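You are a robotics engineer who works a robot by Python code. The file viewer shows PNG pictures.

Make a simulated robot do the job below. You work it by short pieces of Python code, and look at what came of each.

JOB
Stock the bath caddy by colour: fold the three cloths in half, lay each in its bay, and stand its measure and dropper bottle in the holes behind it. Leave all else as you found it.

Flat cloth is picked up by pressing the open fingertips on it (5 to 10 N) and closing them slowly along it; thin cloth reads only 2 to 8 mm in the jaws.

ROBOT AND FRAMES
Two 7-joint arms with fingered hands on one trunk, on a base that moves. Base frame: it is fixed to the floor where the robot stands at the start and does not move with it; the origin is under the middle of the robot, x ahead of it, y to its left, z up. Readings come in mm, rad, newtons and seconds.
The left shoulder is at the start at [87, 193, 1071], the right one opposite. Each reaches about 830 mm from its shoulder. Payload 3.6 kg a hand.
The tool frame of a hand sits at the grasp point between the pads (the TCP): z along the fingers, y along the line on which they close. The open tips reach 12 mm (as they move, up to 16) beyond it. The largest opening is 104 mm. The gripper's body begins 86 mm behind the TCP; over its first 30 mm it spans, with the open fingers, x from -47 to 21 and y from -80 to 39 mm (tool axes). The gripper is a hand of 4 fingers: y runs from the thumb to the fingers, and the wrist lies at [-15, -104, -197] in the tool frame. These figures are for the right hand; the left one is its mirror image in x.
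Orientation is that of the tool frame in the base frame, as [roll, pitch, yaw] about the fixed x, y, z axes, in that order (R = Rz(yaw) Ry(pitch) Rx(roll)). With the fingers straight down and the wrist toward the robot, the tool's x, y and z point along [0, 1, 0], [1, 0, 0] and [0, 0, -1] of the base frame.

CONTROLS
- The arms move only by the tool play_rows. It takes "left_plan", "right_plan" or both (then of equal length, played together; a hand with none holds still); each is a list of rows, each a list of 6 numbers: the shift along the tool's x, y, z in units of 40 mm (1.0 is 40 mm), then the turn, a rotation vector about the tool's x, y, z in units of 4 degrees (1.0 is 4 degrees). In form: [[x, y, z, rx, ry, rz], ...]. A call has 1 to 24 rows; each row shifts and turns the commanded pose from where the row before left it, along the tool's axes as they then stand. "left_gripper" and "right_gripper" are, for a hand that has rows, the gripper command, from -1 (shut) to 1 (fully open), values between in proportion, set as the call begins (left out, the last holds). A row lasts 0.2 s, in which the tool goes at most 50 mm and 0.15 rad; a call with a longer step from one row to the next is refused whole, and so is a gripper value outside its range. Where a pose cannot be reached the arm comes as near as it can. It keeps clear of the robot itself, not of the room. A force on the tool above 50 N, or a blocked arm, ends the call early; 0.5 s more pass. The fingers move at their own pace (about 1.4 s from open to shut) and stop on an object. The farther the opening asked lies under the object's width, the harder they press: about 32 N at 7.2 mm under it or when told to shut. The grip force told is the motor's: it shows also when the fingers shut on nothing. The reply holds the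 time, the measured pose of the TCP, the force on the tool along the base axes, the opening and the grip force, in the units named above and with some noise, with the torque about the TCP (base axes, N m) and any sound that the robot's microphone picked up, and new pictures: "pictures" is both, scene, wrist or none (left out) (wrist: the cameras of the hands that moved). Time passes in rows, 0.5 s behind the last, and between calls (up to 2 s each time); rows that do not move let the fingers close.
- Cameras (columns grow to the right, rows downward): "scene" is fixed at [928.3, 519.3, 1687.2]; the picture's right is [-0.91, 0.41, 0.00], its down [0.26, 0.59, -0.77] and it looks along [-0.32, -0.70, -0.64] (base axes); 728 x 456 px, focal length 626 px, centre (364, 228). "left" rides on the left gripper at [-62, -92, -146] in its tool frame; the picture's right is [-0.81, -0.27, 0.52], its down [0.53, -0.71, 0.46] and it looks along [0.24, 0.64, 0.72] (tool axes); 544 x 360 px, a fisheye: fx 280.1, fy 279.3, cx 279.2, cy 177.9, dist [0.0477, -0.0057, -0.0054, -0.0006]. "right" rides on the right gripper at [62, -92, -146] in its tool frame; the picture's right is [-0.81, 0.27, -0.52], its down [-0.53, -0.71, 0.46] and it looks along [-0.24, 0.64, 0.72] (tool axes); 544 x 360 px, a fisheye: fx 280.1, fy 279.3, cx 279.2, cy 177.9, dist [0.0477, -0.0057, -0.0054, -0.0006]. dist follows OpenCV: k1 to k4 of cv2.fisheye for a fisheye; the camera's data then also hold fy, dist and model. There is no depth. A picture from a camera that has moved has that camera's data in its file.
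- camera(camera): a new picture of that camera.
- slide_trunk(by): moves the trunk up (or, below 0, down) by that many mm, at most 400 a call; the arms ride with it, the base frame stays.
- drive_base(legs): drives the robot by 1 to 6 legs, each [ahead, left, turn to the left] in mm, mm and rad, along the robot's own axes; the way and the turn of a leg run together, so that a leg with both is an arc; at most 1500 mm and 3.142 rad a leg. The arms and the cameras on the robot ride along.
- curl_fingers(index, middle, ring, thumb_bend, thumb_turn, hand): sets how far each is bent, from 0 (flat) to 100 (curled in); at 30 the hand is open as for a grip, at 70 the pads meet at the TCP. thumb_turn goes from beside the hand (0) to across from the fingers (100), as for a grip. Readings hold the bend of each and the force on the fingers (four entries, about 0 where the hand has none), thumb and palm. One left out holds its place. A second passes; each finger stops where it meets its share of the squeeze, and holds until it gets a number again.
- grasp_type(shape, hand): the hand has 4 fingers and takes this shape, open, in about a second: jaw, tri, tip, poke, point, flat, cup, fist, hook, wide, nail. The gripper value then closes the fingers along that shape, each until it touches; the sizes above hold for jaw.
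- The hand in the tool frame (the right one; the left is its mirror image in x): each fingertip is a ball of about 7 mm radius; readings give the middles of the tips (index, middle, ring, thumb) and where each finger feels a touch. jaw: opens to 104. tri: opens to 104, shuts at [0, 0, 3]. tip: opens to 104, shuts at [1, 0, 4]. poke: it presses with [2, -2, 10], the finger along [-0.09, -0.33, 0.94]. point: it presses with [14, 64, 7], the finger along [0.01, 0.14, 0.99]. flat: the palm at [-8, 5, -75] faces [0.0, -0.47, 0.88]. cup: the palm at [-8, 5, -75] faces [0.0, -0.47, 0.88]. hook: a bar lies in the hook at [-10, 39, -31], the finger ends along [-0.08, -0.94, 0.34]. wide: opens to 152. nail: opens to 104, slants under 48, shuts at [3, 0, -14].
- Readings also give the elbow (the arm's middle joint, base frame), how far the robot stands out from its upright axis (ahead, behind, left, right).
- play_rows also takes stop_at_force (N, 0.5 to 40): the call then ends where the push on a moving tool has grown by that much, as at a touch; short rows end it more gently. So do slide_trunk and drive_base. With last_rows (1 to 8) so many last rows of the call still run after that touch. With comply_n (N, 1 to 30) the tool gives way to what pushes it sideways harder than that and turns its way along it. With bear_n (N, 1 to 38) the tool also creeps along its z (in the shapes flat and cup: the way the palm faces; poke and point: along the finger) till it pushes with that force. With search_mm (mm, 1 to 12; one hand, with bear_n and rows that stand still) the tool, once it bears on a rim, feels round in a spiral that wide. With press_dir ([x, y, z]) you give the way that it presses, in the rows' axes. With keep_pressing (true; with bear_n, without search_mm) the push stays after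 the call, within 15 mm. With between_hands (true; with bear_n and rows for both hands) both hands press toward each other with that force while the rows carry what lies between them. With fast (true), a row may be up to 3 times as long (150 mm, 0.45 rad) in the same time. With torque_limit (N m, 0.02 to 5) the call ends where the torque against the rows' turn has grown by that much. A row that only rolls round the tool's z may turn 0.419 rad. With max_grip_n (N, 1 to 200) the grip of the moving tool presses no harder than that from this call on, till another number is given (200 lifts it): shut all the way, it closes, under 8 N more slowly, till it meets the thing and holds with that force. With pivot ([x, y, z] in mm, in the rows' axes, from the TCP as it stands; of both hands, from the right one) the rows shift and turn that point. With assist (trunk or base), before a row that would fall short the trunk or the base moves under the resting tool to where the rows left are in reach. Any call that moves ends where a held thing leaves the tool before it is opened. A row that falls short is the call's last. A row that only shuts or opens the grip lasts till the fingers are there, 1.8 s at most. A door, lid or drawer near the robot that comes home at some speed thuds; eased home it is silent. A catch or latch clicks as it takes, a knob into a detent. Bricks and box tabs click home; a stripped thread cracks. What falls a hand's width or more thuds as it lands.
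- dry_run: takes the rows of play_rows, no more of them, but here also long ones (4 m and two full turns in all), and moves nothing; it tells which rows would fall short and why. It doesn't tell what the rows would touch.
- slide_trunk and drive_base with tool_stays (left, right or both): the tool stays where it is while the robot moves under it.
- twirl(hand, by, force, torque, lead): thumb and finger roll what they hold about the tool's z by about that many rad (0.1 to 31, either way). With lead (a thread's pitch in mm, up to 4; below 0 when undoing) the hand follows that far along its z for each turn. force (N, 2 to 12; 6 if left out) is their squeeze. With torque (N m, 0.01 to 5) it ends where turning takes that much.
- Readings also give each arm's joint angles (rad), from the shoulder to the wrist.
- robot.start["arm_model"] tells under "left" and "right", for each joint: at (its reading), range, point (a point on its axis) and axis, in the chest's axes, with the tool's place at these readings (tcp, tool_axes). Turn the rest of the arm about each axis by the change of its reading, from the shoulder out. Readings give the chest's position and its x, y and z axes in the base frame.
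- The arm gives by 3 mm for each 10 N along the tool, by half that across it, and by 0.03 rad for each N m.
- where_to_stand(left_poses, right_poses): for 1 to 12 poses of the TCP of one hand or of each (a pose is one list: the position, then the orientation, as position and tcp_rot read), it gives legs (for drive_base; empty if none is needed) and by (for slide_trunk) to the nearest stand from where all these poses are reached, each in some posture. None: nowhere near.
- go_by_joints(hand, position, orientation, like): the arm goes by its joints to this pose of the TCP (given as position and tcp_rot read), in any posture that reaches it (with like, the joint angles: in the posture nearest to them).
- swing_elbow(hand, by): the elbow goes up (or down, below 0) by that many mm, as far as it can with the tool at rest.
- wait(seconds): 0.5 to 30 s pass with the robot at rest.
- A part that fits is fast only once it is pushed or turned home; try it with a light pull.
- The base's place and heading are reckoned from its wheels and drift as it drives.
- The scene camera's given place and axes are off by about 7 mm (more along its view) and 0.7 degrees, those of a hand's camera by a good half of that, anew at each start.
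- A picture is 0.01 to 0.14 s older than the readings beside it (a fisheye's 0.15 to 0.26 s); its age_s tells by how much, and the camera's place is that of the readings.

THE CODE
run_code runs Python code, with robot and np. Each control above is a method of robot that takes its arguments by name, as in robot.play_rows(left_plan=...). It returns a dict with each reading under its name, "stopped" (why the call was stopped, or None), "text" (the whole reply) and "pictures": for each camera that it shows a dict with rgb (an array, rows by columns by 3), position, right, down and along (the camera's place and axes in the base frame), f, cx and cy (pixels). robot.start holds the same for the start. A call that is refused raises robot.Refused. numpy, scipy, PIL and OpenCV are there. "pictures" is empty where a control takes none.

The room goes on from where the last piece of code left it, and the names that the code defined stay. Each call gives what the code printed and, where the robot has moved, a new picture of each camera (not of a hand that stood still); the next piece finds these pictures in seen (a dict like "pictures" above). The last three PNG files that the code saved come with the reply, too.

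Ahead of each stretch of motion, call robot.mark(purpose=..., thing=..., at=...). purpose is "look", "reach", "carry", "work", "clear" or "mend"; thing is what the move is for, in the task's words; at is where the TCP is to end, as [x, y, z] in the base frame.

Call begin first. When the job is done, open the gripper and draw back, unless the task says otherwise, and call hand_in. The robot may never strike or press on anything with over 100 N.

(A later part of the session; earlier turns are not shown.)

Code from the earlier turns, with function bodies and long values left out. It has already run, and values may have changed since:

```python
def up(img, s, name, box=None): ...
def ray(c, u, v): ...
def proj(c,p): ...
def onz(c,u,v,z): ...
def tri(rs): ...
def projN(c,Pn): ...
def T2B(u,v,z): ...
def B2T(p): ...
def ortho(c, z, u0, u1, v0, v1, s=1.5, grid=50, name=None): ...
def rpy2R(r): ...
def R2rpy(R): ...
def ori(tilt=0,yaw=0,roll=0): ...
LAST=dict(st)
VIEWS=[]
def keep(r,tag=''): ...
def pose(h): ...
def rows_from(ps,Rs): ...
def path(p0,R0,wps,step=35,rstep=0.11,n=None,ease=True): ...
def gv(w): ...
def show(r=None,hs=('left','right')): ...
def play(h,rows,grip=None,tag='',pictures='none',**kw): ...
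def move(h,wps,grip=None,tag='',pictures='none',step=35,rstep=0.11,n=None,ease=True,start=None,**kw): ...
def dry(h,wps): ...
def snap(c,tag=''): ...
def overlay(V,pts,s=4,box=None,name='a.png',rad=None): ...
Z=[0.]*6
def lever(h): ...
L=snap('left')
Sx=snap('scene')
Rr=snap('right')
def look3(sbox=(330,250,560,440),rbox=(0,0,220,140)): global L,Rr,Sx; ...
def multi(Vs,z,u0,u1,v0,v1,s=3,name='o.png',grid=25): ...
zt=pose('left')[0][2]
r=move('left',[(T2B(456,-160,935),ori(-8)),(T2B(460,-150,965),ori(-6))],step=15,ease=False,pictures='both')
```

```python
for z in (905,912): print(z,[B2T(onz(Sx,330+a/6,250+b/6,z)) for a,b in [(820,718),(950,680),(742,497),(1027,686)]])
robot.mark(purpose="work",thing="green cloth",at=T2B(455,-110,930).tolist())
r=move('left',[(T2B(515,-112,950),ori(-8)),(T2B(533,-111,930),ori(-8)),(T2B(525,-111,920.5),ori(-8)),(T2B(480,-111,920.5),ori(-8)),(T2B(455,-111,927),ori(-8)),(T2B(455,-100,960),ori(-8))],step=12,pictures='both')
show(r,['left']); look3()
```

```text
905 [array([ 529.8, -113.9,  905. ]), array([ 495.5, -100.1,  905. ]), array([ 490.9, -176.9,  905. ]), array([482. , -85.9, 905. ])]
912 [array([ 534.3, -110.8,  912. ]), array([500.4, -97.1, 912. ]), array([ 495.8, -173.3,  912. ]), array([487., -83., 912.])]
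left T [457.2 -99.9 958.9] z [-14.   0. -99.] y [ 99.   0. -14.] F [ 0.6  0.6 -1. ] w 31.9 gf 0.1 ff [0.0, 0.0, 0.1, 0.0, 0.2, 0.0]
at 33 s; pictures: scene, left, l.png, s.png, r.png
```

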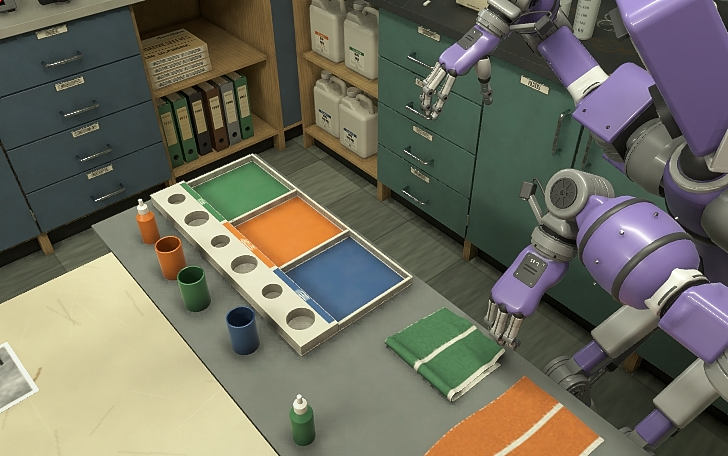

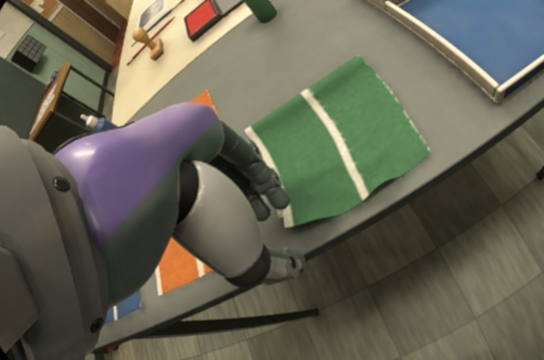

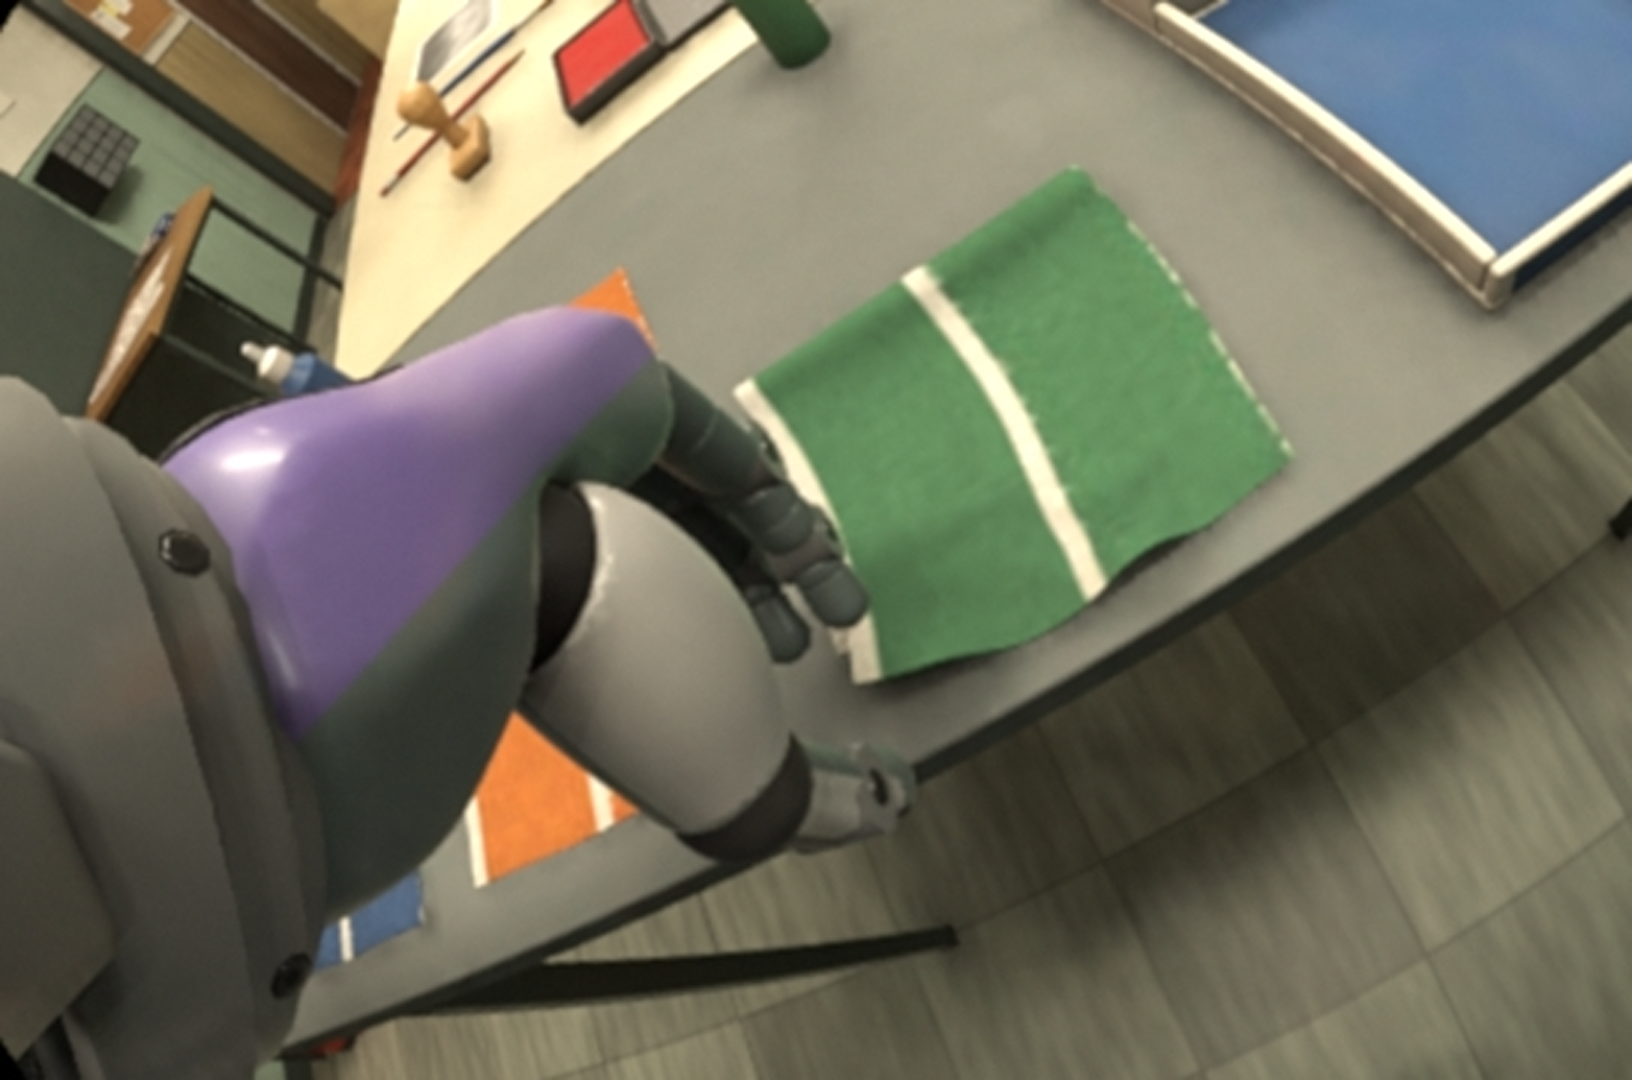

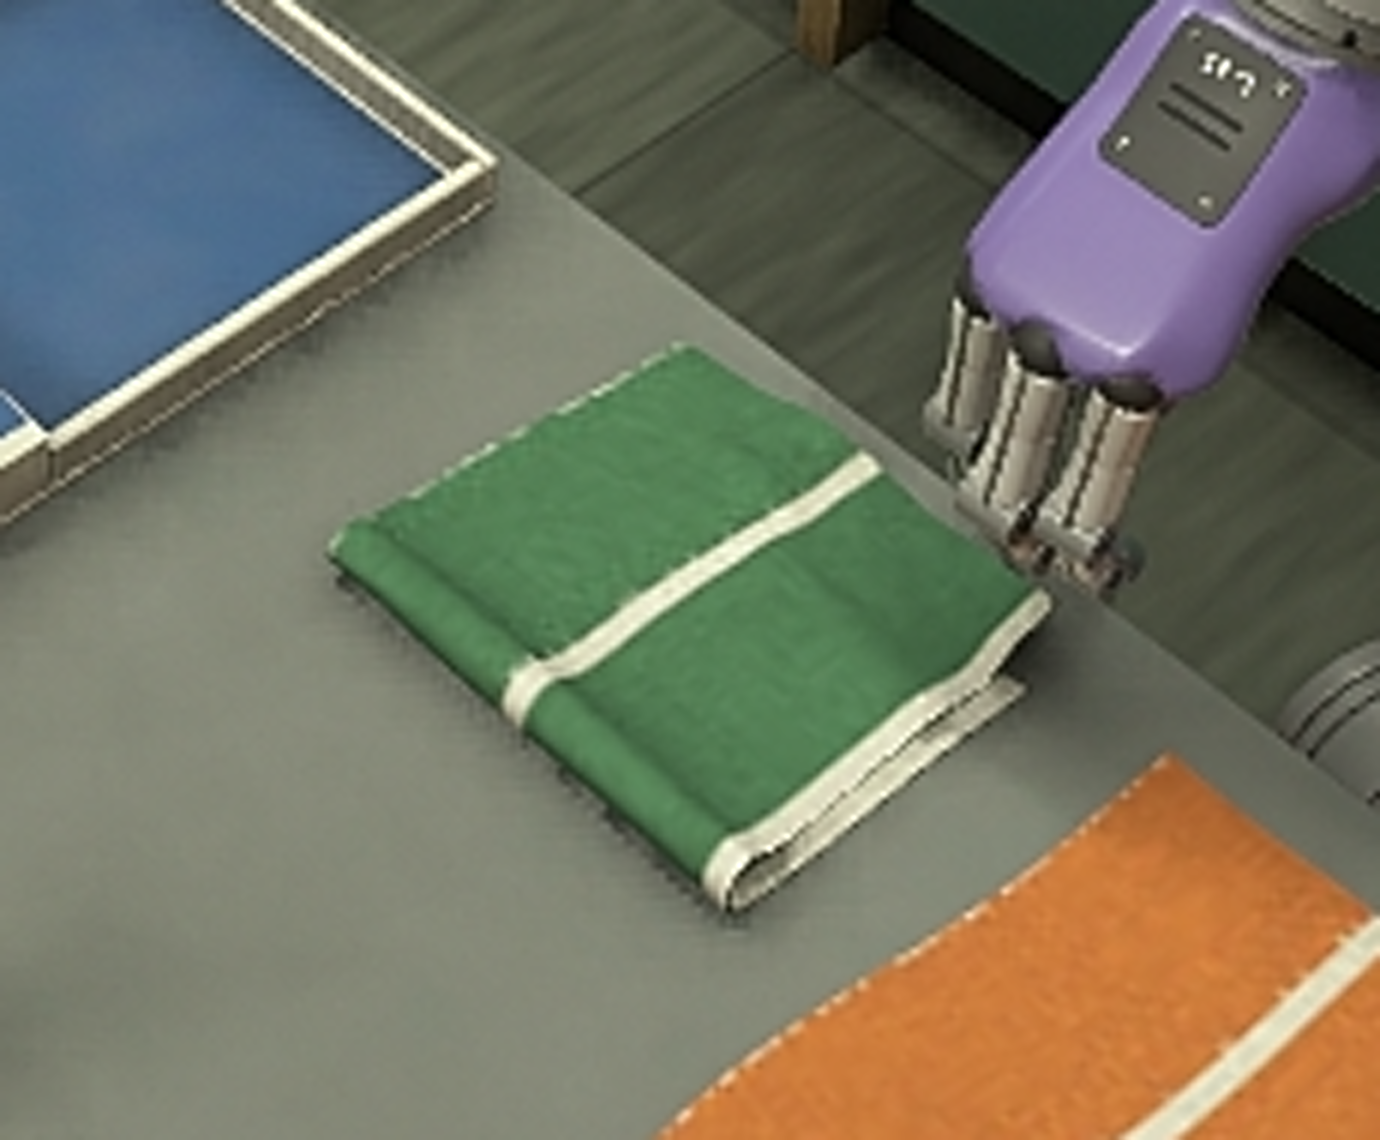

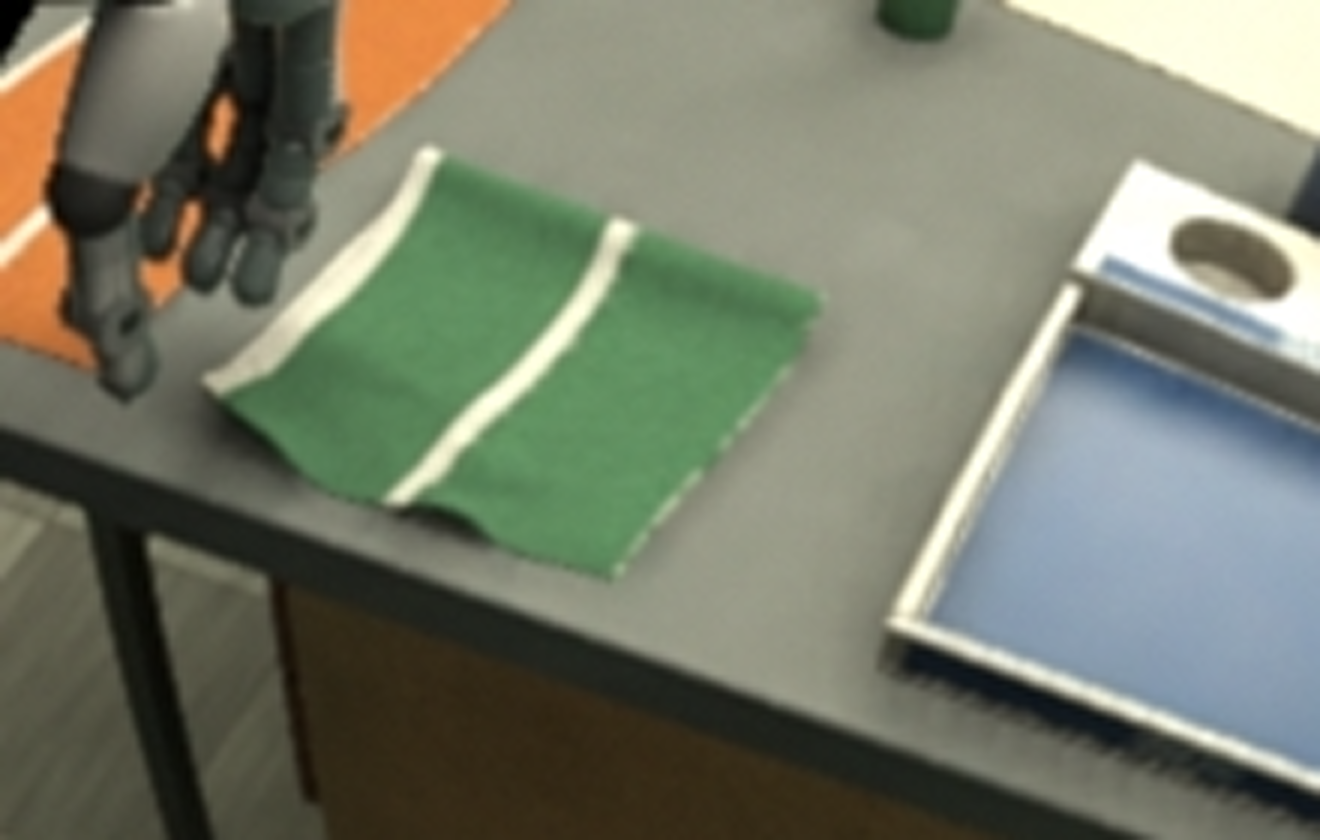

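```python
lv=[(i,round(v['clock'],1),v['tag']) for i,v in enumerate(VIEWS) if v['cam']=='left']; print(lv)
def lastview(cam,t): 
    c=[v for v in VIEWS if v['cam']==cam]; d=min(abs(v['clock']-t) for v in c)
    return [v for v in c if abs(v['clock']-t)<=d+0.3][-1]
p,e=tri([ray(lastview('left',25),120/3,427/3),ray(lastview('left',27),134/3,387/3),ray(L,243/3,348/3)]); print('blue bottle tip',B2T(p),e)
print(B2T(onz(L,243/3,348/3,994)))
multi([Sx,Rr,L],902,440,780,-260,120,s=1.6)
print(dry('left',[(T2B(705,15,960),ori()),(T2B(705,15,912),ori()),(T2B(600,18,1000),ori(5)),(T2B(520,20,925),ori(15)),(T2B(455,20,920),ori(-8))]))
print(dry('left',[(T2B(705,15,960),ori()),(T2B(708,190,912),ori()),(T2B(600,195,1000),ori(5)),(T2B(520,195,925),ori(15)),(T2B(455,195,920),ori(-8))]))
```

```text
[(2, 0.0, 'start'), (4, 2.7, 'g hover'), (5, 2.7, 'g hover'), (7, 5.2, 'g touch'), (8, 6.3, 'g press'), (9, 10.4, 'g half'), (10, 12.2, 'g shut'), (13, 15.3, 'g top'), (14, 15.3, ''), (18, 19.8, 'g down'), (19, 19.8, ''), (23, 20.9, 'g open'), (24, 20.9, ''), (28, 25.2, ''), (29, 25.2, ''), (33, 26.8, ''), (34, 26.8, ''), (38, 28.1, ''), (39, 28.1, ''), (43, 32.6, ''), (44, 32.6, '')]
blue bottle tip [789.2 145.7 994.4] [1.1, 1.6, 0.6]
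[790.2 147.2 994. ]
every row is in reach
left fingertips at the last pose, as now bent (base frame): [[452.0, 148.0, 913.0], [447.0, 164.0, 913.0], [444.0, 180.0, 917.0], [407.0, 141.0, 921.0]]
left hand would fall short: row 4 (row 4: joint 4 at its end (1 is at the shoulder); short by 5.0 mm and 0.0 rad; another posture of the arm reaches the last pose; with assist the robot looks for a place from which the rows are in reach)
left fingertips at the last pose, as now bent (base frame): [[402.0, 316.0, 913.0], [397.0, 332.0, 913.0], [394.0, 348.0, 917.0], [358.0, 309.0, 921.0]]
at 33 s; pictures: scene, o.png
```

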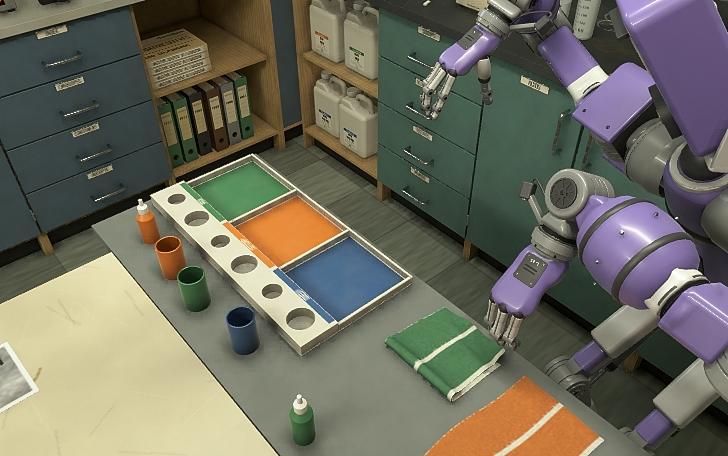

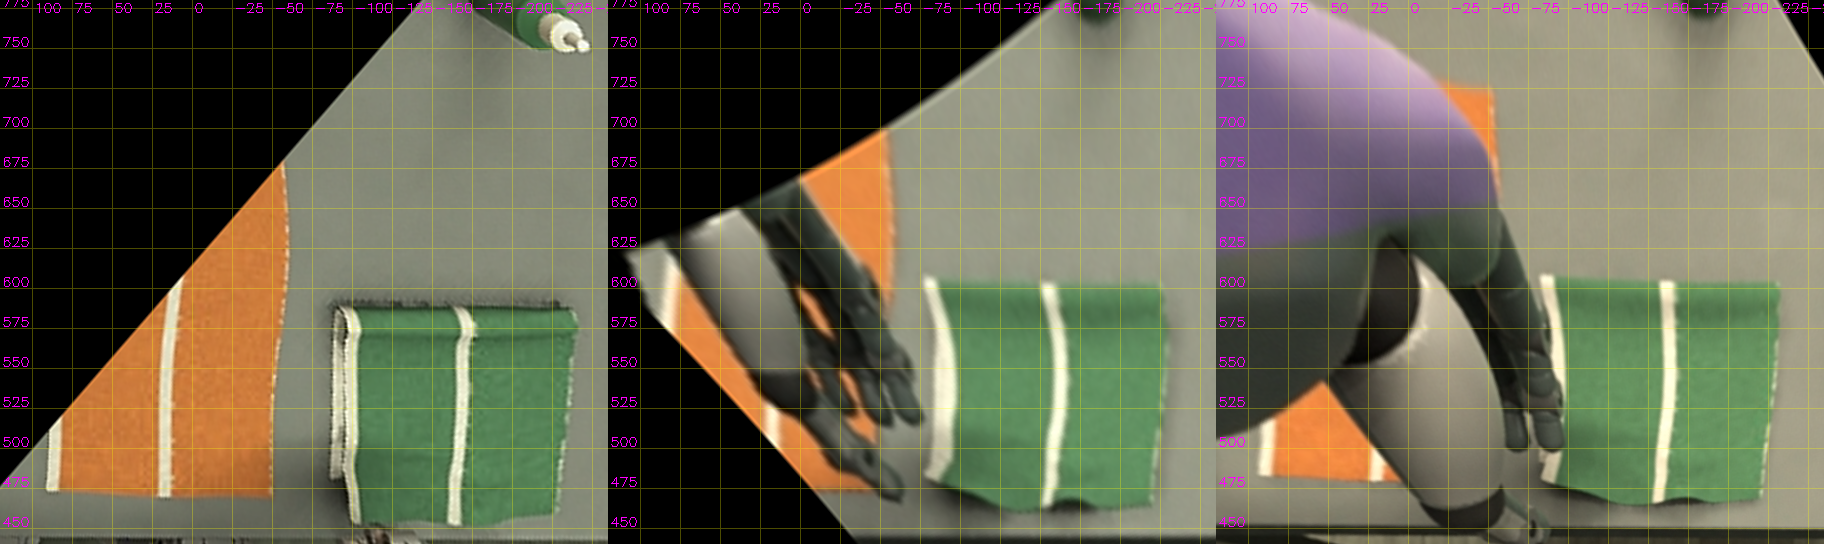

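```python
robot.mark(purpose="reach",thing="orange cloth",at=T2B(705,14,913).tolist())
r=move('left',[(T2B(590,-35,985),ori(-3)),(T2B(704,14,935),ori(0.3))],pictures='both',tag='o hover')
show(r,['left'])
L=snap('left'); up(L['rgb'],3,'l.png'); ortho(L,901.5,560,860,-120,280,s=3,name='o.png',grid=25);
```

```text
left T [704.2  13.1 936.1] z [   0.    0. -100.] y [100.  -0.   0.] F [0.9 0.  0.5] w 31.9 gf 0.0 ff [0.0, 0.0, 0.0, 0.0, 0.0, 0.0]
at 35 s; pictures: scene, left, l.png, o.png
```

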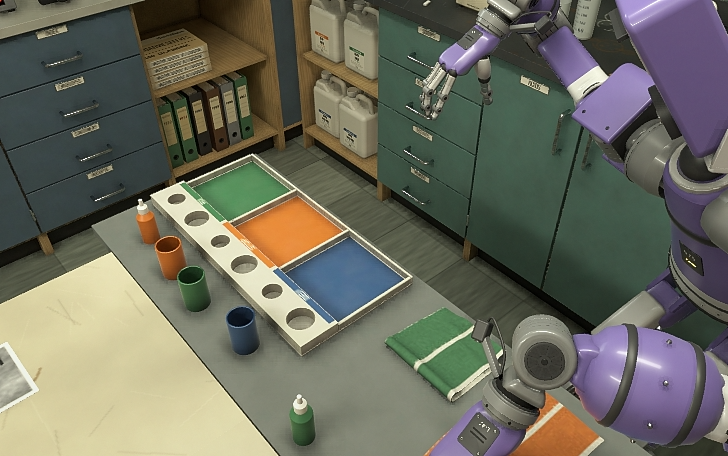

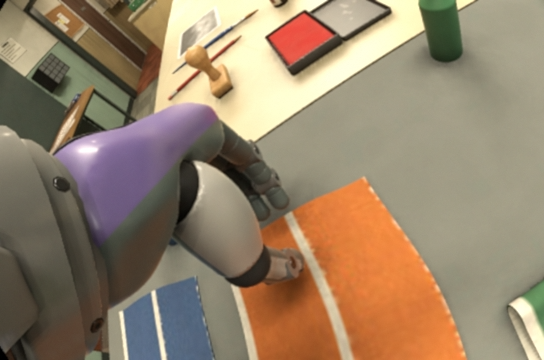

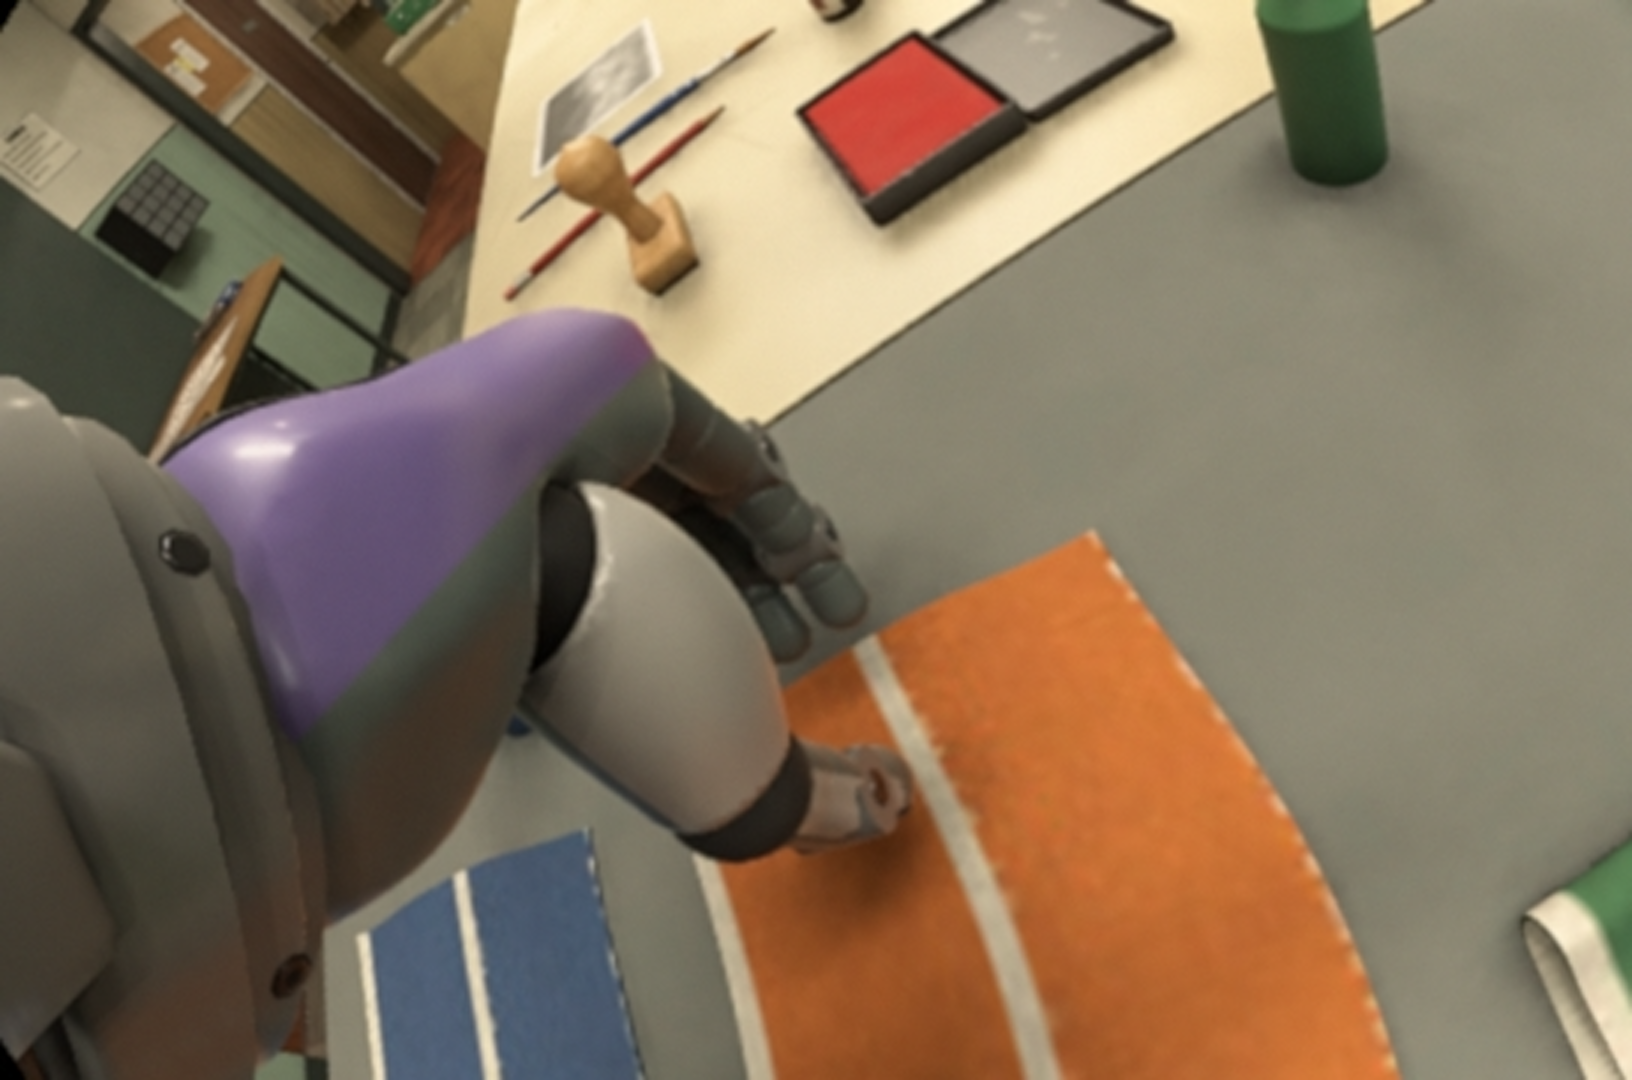

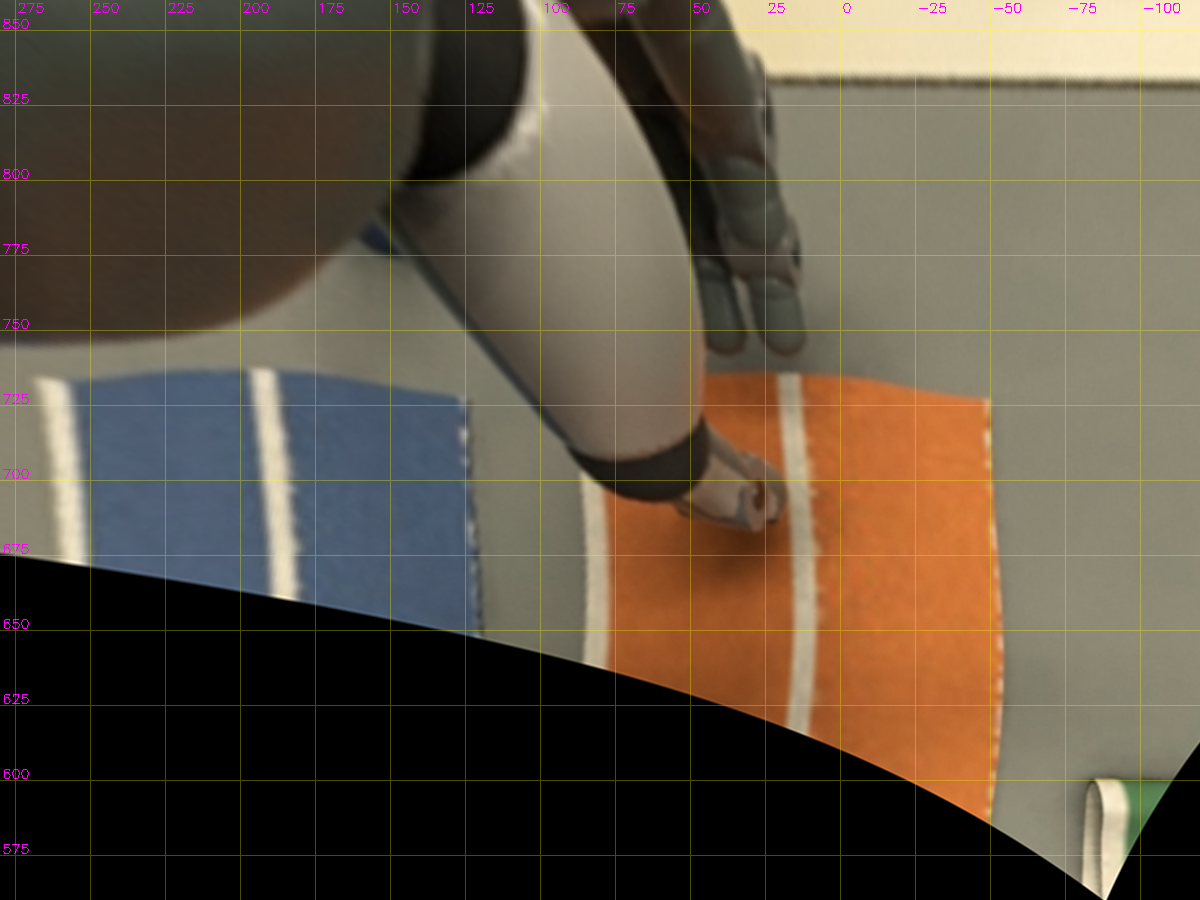

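```python
def touch(h,u,v,R,zpre=919,zend=905,f=3):
    r=move(h,[(T2B(u,v,zpre),R)],step=12,ease=False)
    r=move(h,[(T2B(u,v,zend),R)],step=3.5,ease=False,stop_at_force=f)
    return r
r=touch('left',707.5,17.5,ori(0.5)); show(r,['left'])
r=play('left',[Z]*3,bear_n=8,keep_pressing=True); show(r,['left']); print(lever('left'),LAST['left_fingertips'])
r=play('left',[Z]*2,grip=gv(18),bear_n=8,keep_pressing=True); show(r,['left']); print(lever('left'),LAST['left_fingertips'])
r=play('left',[Z]*4,grip=-1,bear_n=6,pictures='wrist',tag='o shut'); show(r,['left']); print(lever('left'),LAST['left_fingertips'])
up(r['pictures']['left']['rgb'],5,'a.png',(180,100,440,360))
```

```text
STOPPED: stopped in row 4 (left hand): the force on the tool changed by as much as was asked; the commanded pose now lies on the row's line, as far along as the tool got
left T [706.5  17.8 912.9] z [   1.    0. -100.] y [100.  -0.   1.] F [0.3 0.2 0.8] w 31.4 gf 0.1 ff [0.0, 0.0, 0.0, 0.1, 0.0, 0.1]
left T [706.8  17.7 912.6] z [   2.    0. -100.] y [100.  -0.   2.] F [-0.5  0.8  7.4] w 31.6 gf 0.1 ff [0.0, 0.0, 0.0, 0.0, 1.4, 0.0]
Fz 7.4  ru 2.2 rv -2.1 [[-5.2, 21.8, 4.3], [11.2, 21.6, 4.4], [26.4, 23.3, 0.1], [-0.4, -23.7, 3.0]]
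left T [706.9  17.  912. ] z [   2.    0. -100.] y [100.  -0.   2.] F [ 3.7 -0.7  5.2] w 20.3 gf 23.5 ff [0.1, 0.0, 0.0, 0.1, 0.0, 0.0]
Fz 5.2  ru 22.1 rv -6.6 [[-5.5, 18.0, 4.0], [11.5, 13.7, 3.1], [26.5, 13.6, 1.0], [-0.8, -10.6, 1.4]]
STOPPED: stopped in row 3 (left hand): the held thing left the tool; the commanded pose is now the measured one
left T [708.   16.9 912.5] z [   2.    0. -100.] y [100.  -0.   2.] F [ 0.4 -0.7  2.9] w 0.0 gf 0.0 ff [0.1, 0.1, 0.0, 0.1, 0.0, 0.0]
Fz 2.9  ru 16.9 rv -15.8 [[-6.2, 6.8, 5.6], [10.9, 5.5, 3.4], [28.1, 0.5, 1.5], [0.9, -4.7, 3.0]]
at 40 s; pictures: scene, left, a.png
```

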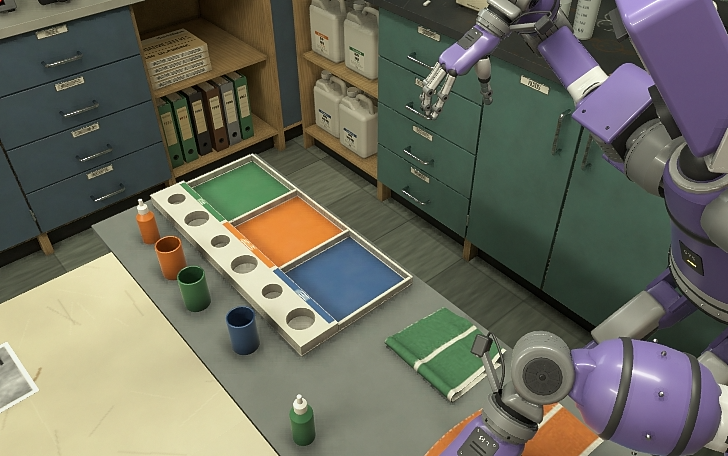

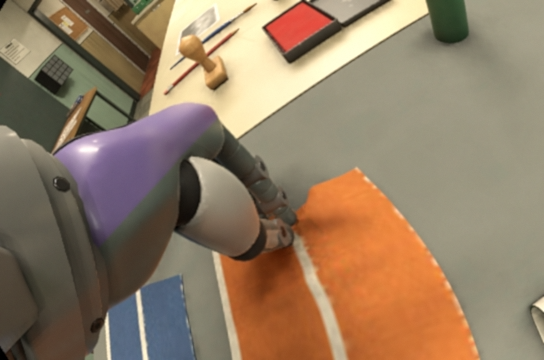

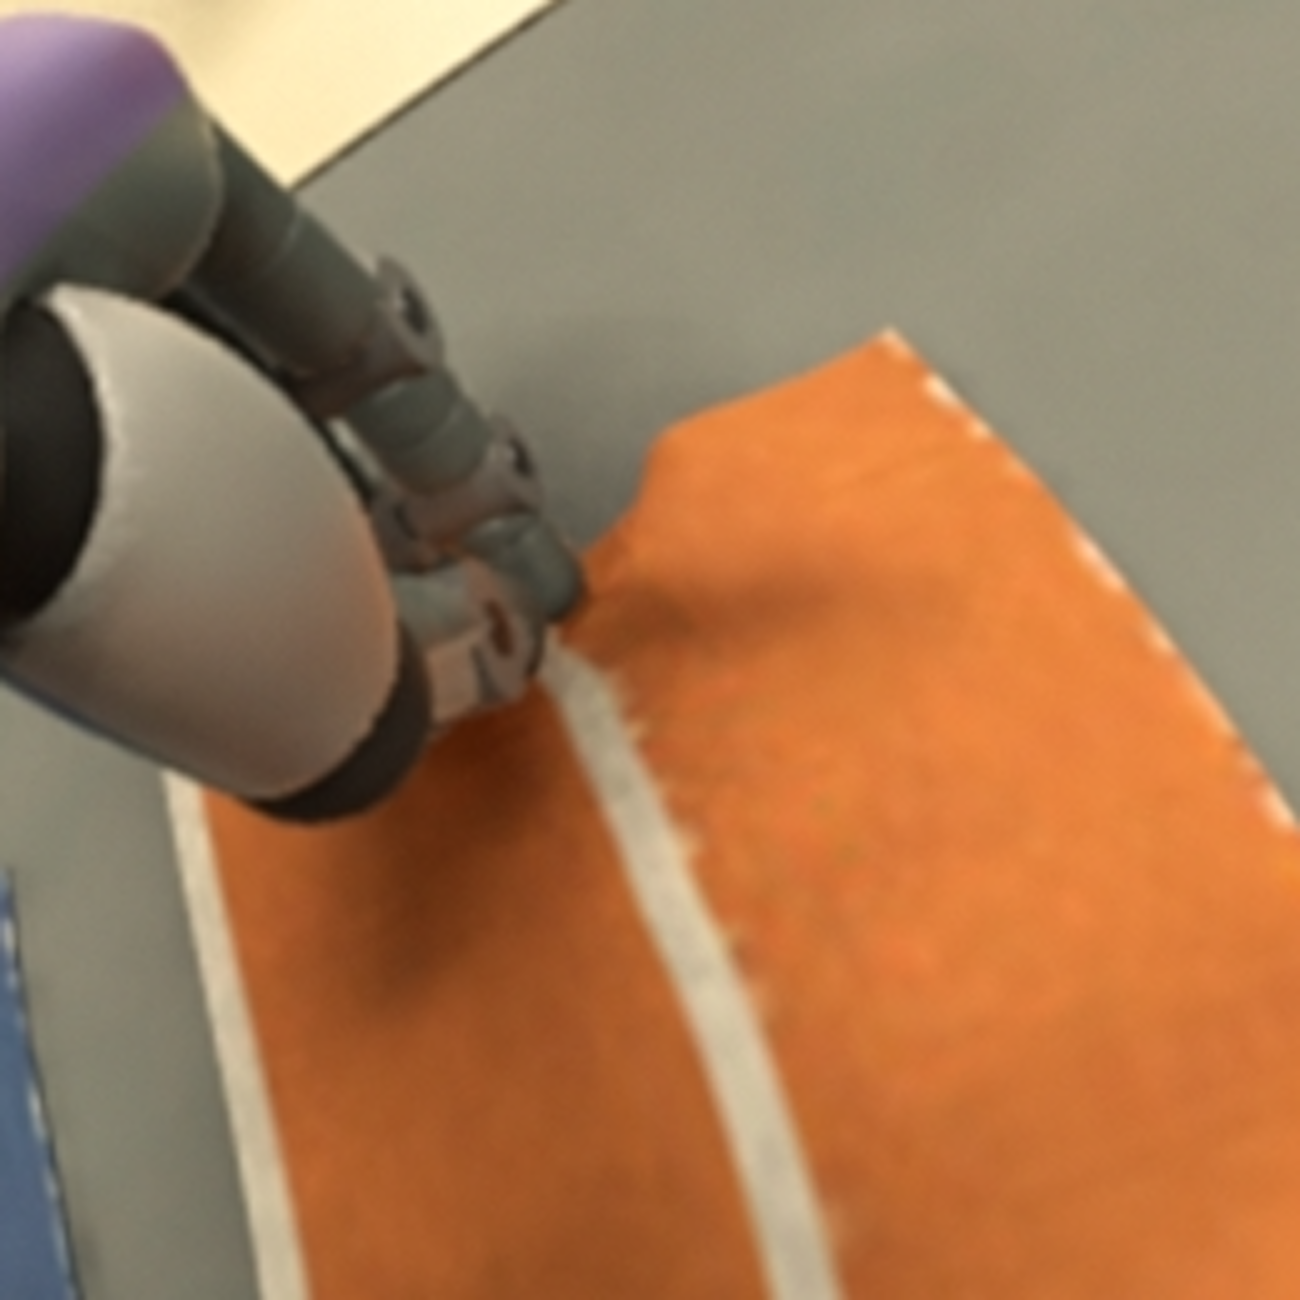

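```python
r=play('left',[Z]*3,grip=-1,bear_n=6); show(r,['left']); print(lever('left'),LAST['left_fingertips'])
robot.mark(purpose="work",thing="orange cloth",at=T2B(520,21,925).tolist())
r=move('left',[(T2B(698,18,935),ori(1))],step=8,ease=False,pictures='wrist'); show(r,['left'])
up(r['pictures']['left']['rgb'],5,'a.png',(180,100,440,360))
```

```text
left T [707.1  17.7 911.5] z [   2.    0. -100.] y [100.   0.   2.] F [0.8 3.1 4.8] w 0.0 gf 32.1 ff [0.0, 0.0, 0.1, 0.0, 0.1, 0.0]
Fz 4.8  ru 2.0 rv -0.6 [[-7.4, 2.9, 3.9], [11.5, -0.6, 4.0], [28.0, -0.6, -0.5], [0.9, 0.9, 3.3]]
left T [698.8  17.5 931.7] z [   1.    0. -100.] y [100.  -0.   1.] F [-0.5  0.  -0.3] w 0.0 gf 31.9 ff [0.1, 0.0, 0.0, 0.0, 0.1, 0.1]
at 43 s; pictures: scene, left, a.png
```

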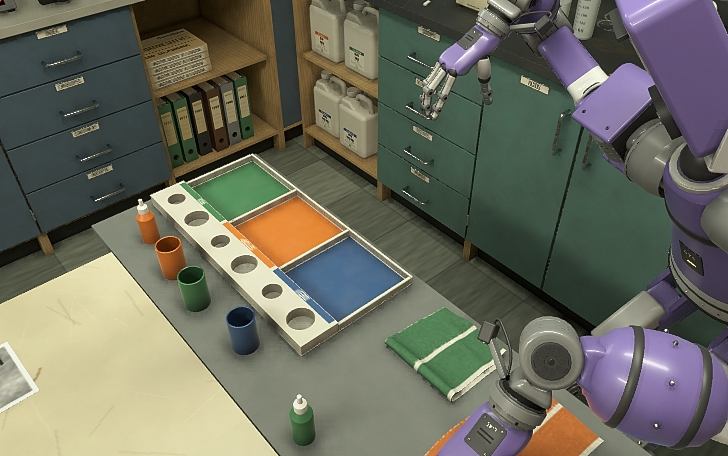

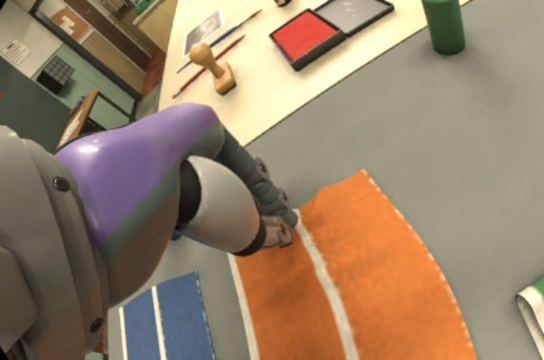

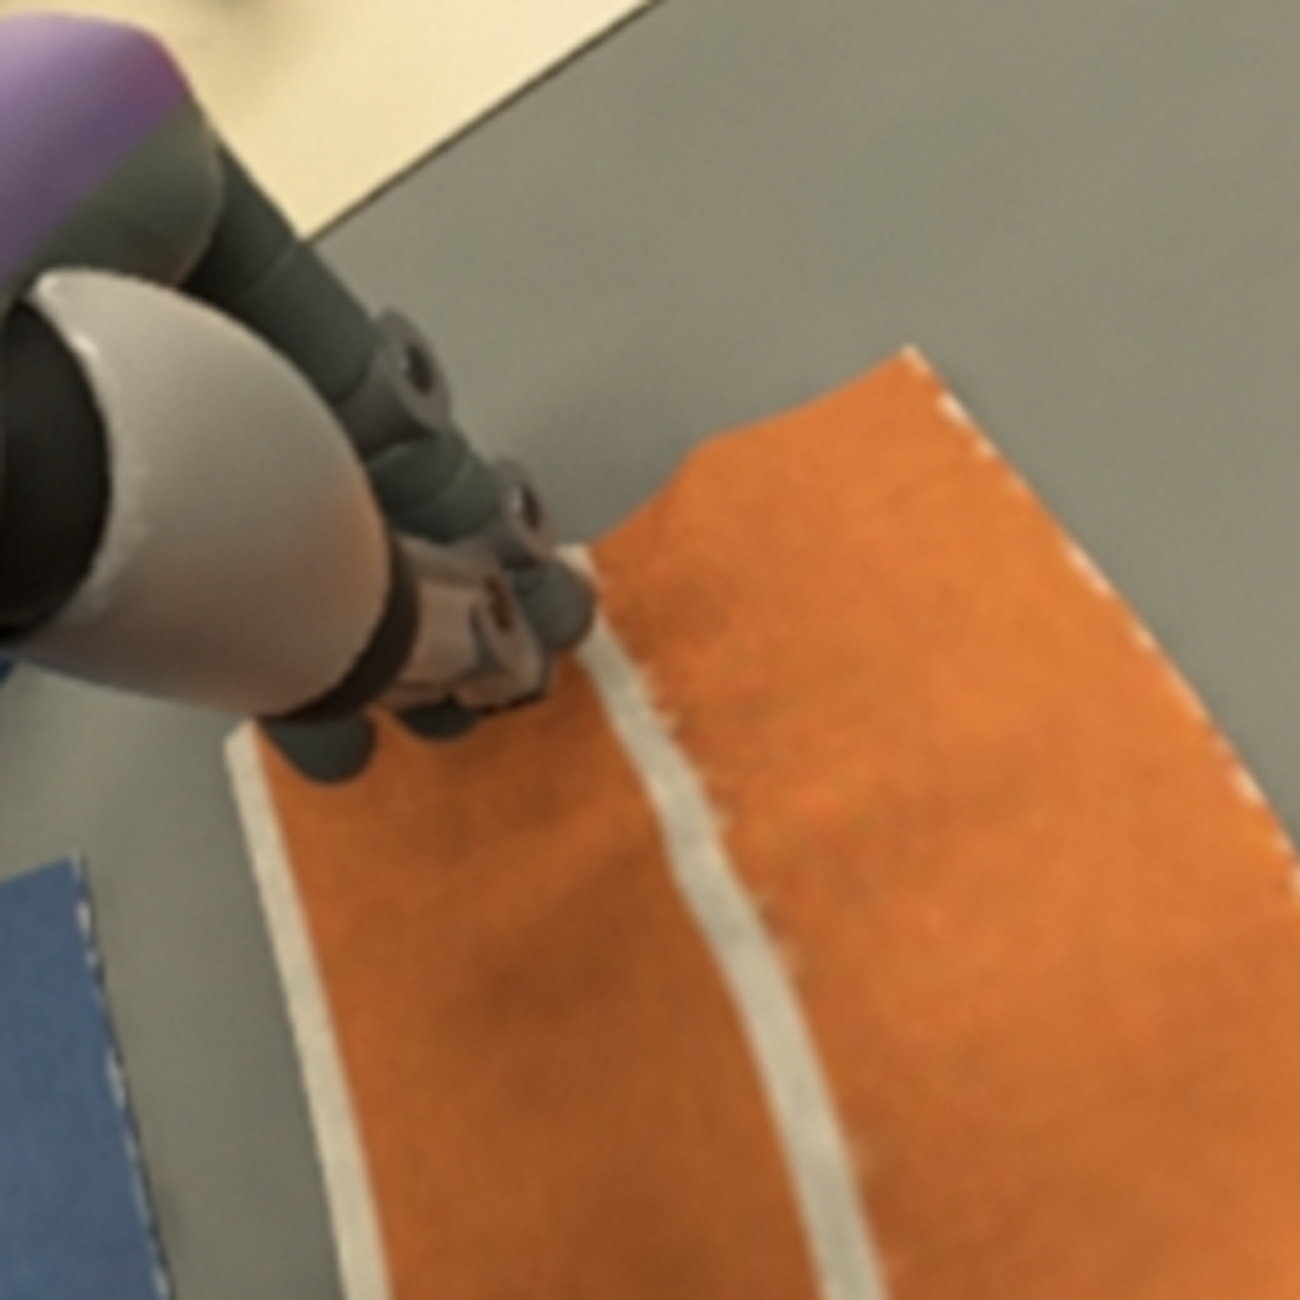

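```python
L=snap('left'); Sx=snap('scene'); Rr=snap('right'); multi([L,Rr,Sx],901.5,440,800,-90,130,s=2.6)
```

```text
at 45 s; pictures: o.png
```

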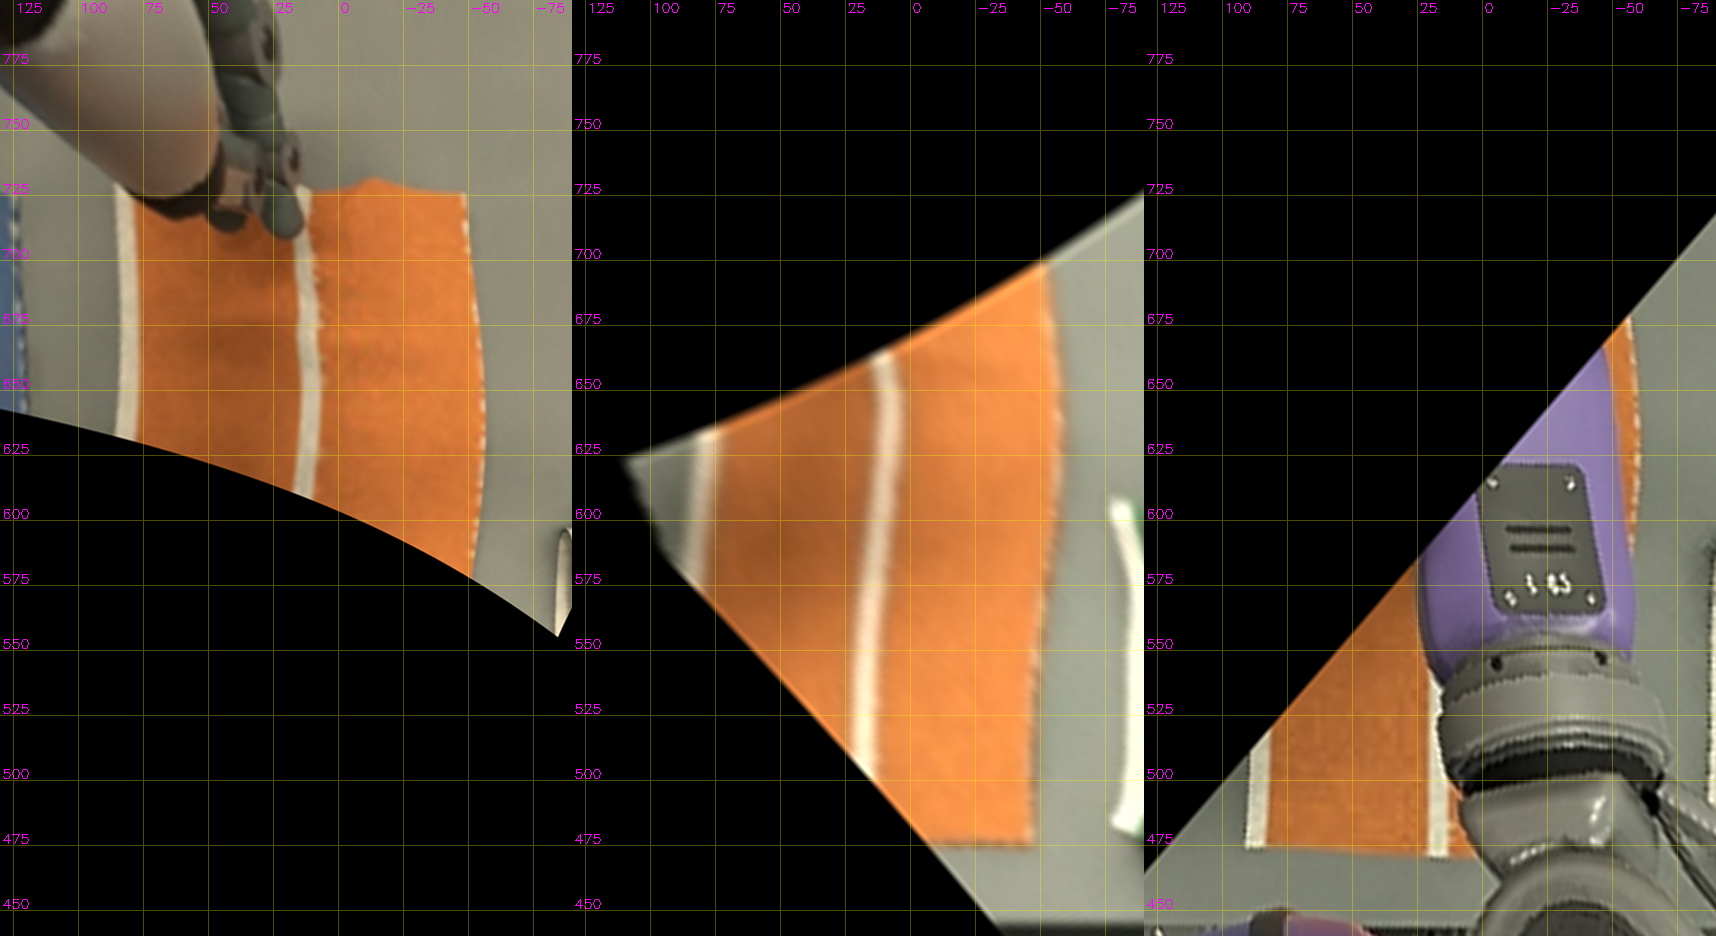

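```python
robot.mark(purpose="mend",thing="orange cloth",at=T2B(691,17,912).tolist())
r=move('left',[(T2B(691,17,921),ori(0.8))],grip=gv(44),n=4,ease=False)
r=move('left',[(T2B(691,17,905),ori(0.8))],step=3.5,ease=False,stop_at_force=3); show(r,['left'])
r=play('left',[Z]*3,bear_n=8,keep_pressing=True); show(r,['left']); print(lever('left'),LAST['left_fingertips'])
r=play('left',[Z]*2,grip=gv(30),bear_n=8,keep_pressing=True,pictures='wrist'); show(r,['left']); print(lever('left'),LAST['left_fingertips'])
up(r['pictures']['left']['rgb'],4,'a.png',(180,100,440,360))
r=play('left',[Z]*2,grip=gv(18),bear_n=8,keep_pressing=True,pictures='wrist'); show(r,['left']); print(lever('left'),LAST['left_fingertips'])
up(r['pictures']['left']['rgb'],4,'b.png',(180,100,440,360))
```

```text
STOPPED: stopped in row 5 (left hand): the force on the tool changed by as much as was asked; the commanded pose now lies on the row's line, as far along as the tool got
left T [693.3  16.9 912.5] z [   1.    0. -100.] y [100.  -0.   1.] F [-0.2 -0.3  0.6] w 42.7 gf 0.0 ff [0.0, 0.0, 0.0, 0.0, 0.0, 0.0]
left T [690.4  16.1 912.4] z [   1.   -1. -100.] y [100.  -0.   1.] F [ 1.  -0.3  8.4] w 43.9 gf 0.0 ff [0.1, 0.1, 0.0, 0.0, 0.0, 0.0]
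Fz 8.4  ru -10.7 rv 5.7 [[-5.6, 28.5, 3.8], [10.8, 29.2, 3.7], [27.8, 30.6, -0.1], [0.8, -30.2, 3.0]]
left T [690.   15.7 912.5] z [   1.   -1. -100.] y [100.  -0.   1.] F [-2.4  0.4  7.9] w 37.1 gf 27.8 ff [0.0, 0.1, 0.0, 0.0, 3.6, 0.1]
Fz 7.9  ru -23.3 rv 1.7 [[-5.9, 23.4, 3.7], [10.3, 27.5, 3.8], [28.1, 21.8, -0.3], [1.0, -28.0, 3.6]]
left T [692.7  16.7 911.4] z [   2.   -1. -100.] y [100.   0.   2.] F [ 2.3  0.9 10.2] w 11.0 gf 1.1 ff [0.0, 0.0, 0.0, 0.1, 0.1, 0.2]
Fz 10.2  ru 10.6 rv -2.1 [[-4.9, 5.9, 2.8], [10.0, 11.9, 4.2], [27.6, 7.2, -0.8], [-0.9, -9.2, 1.3]]
at 50 s; pictures: scene, left, a.png, b.png
```

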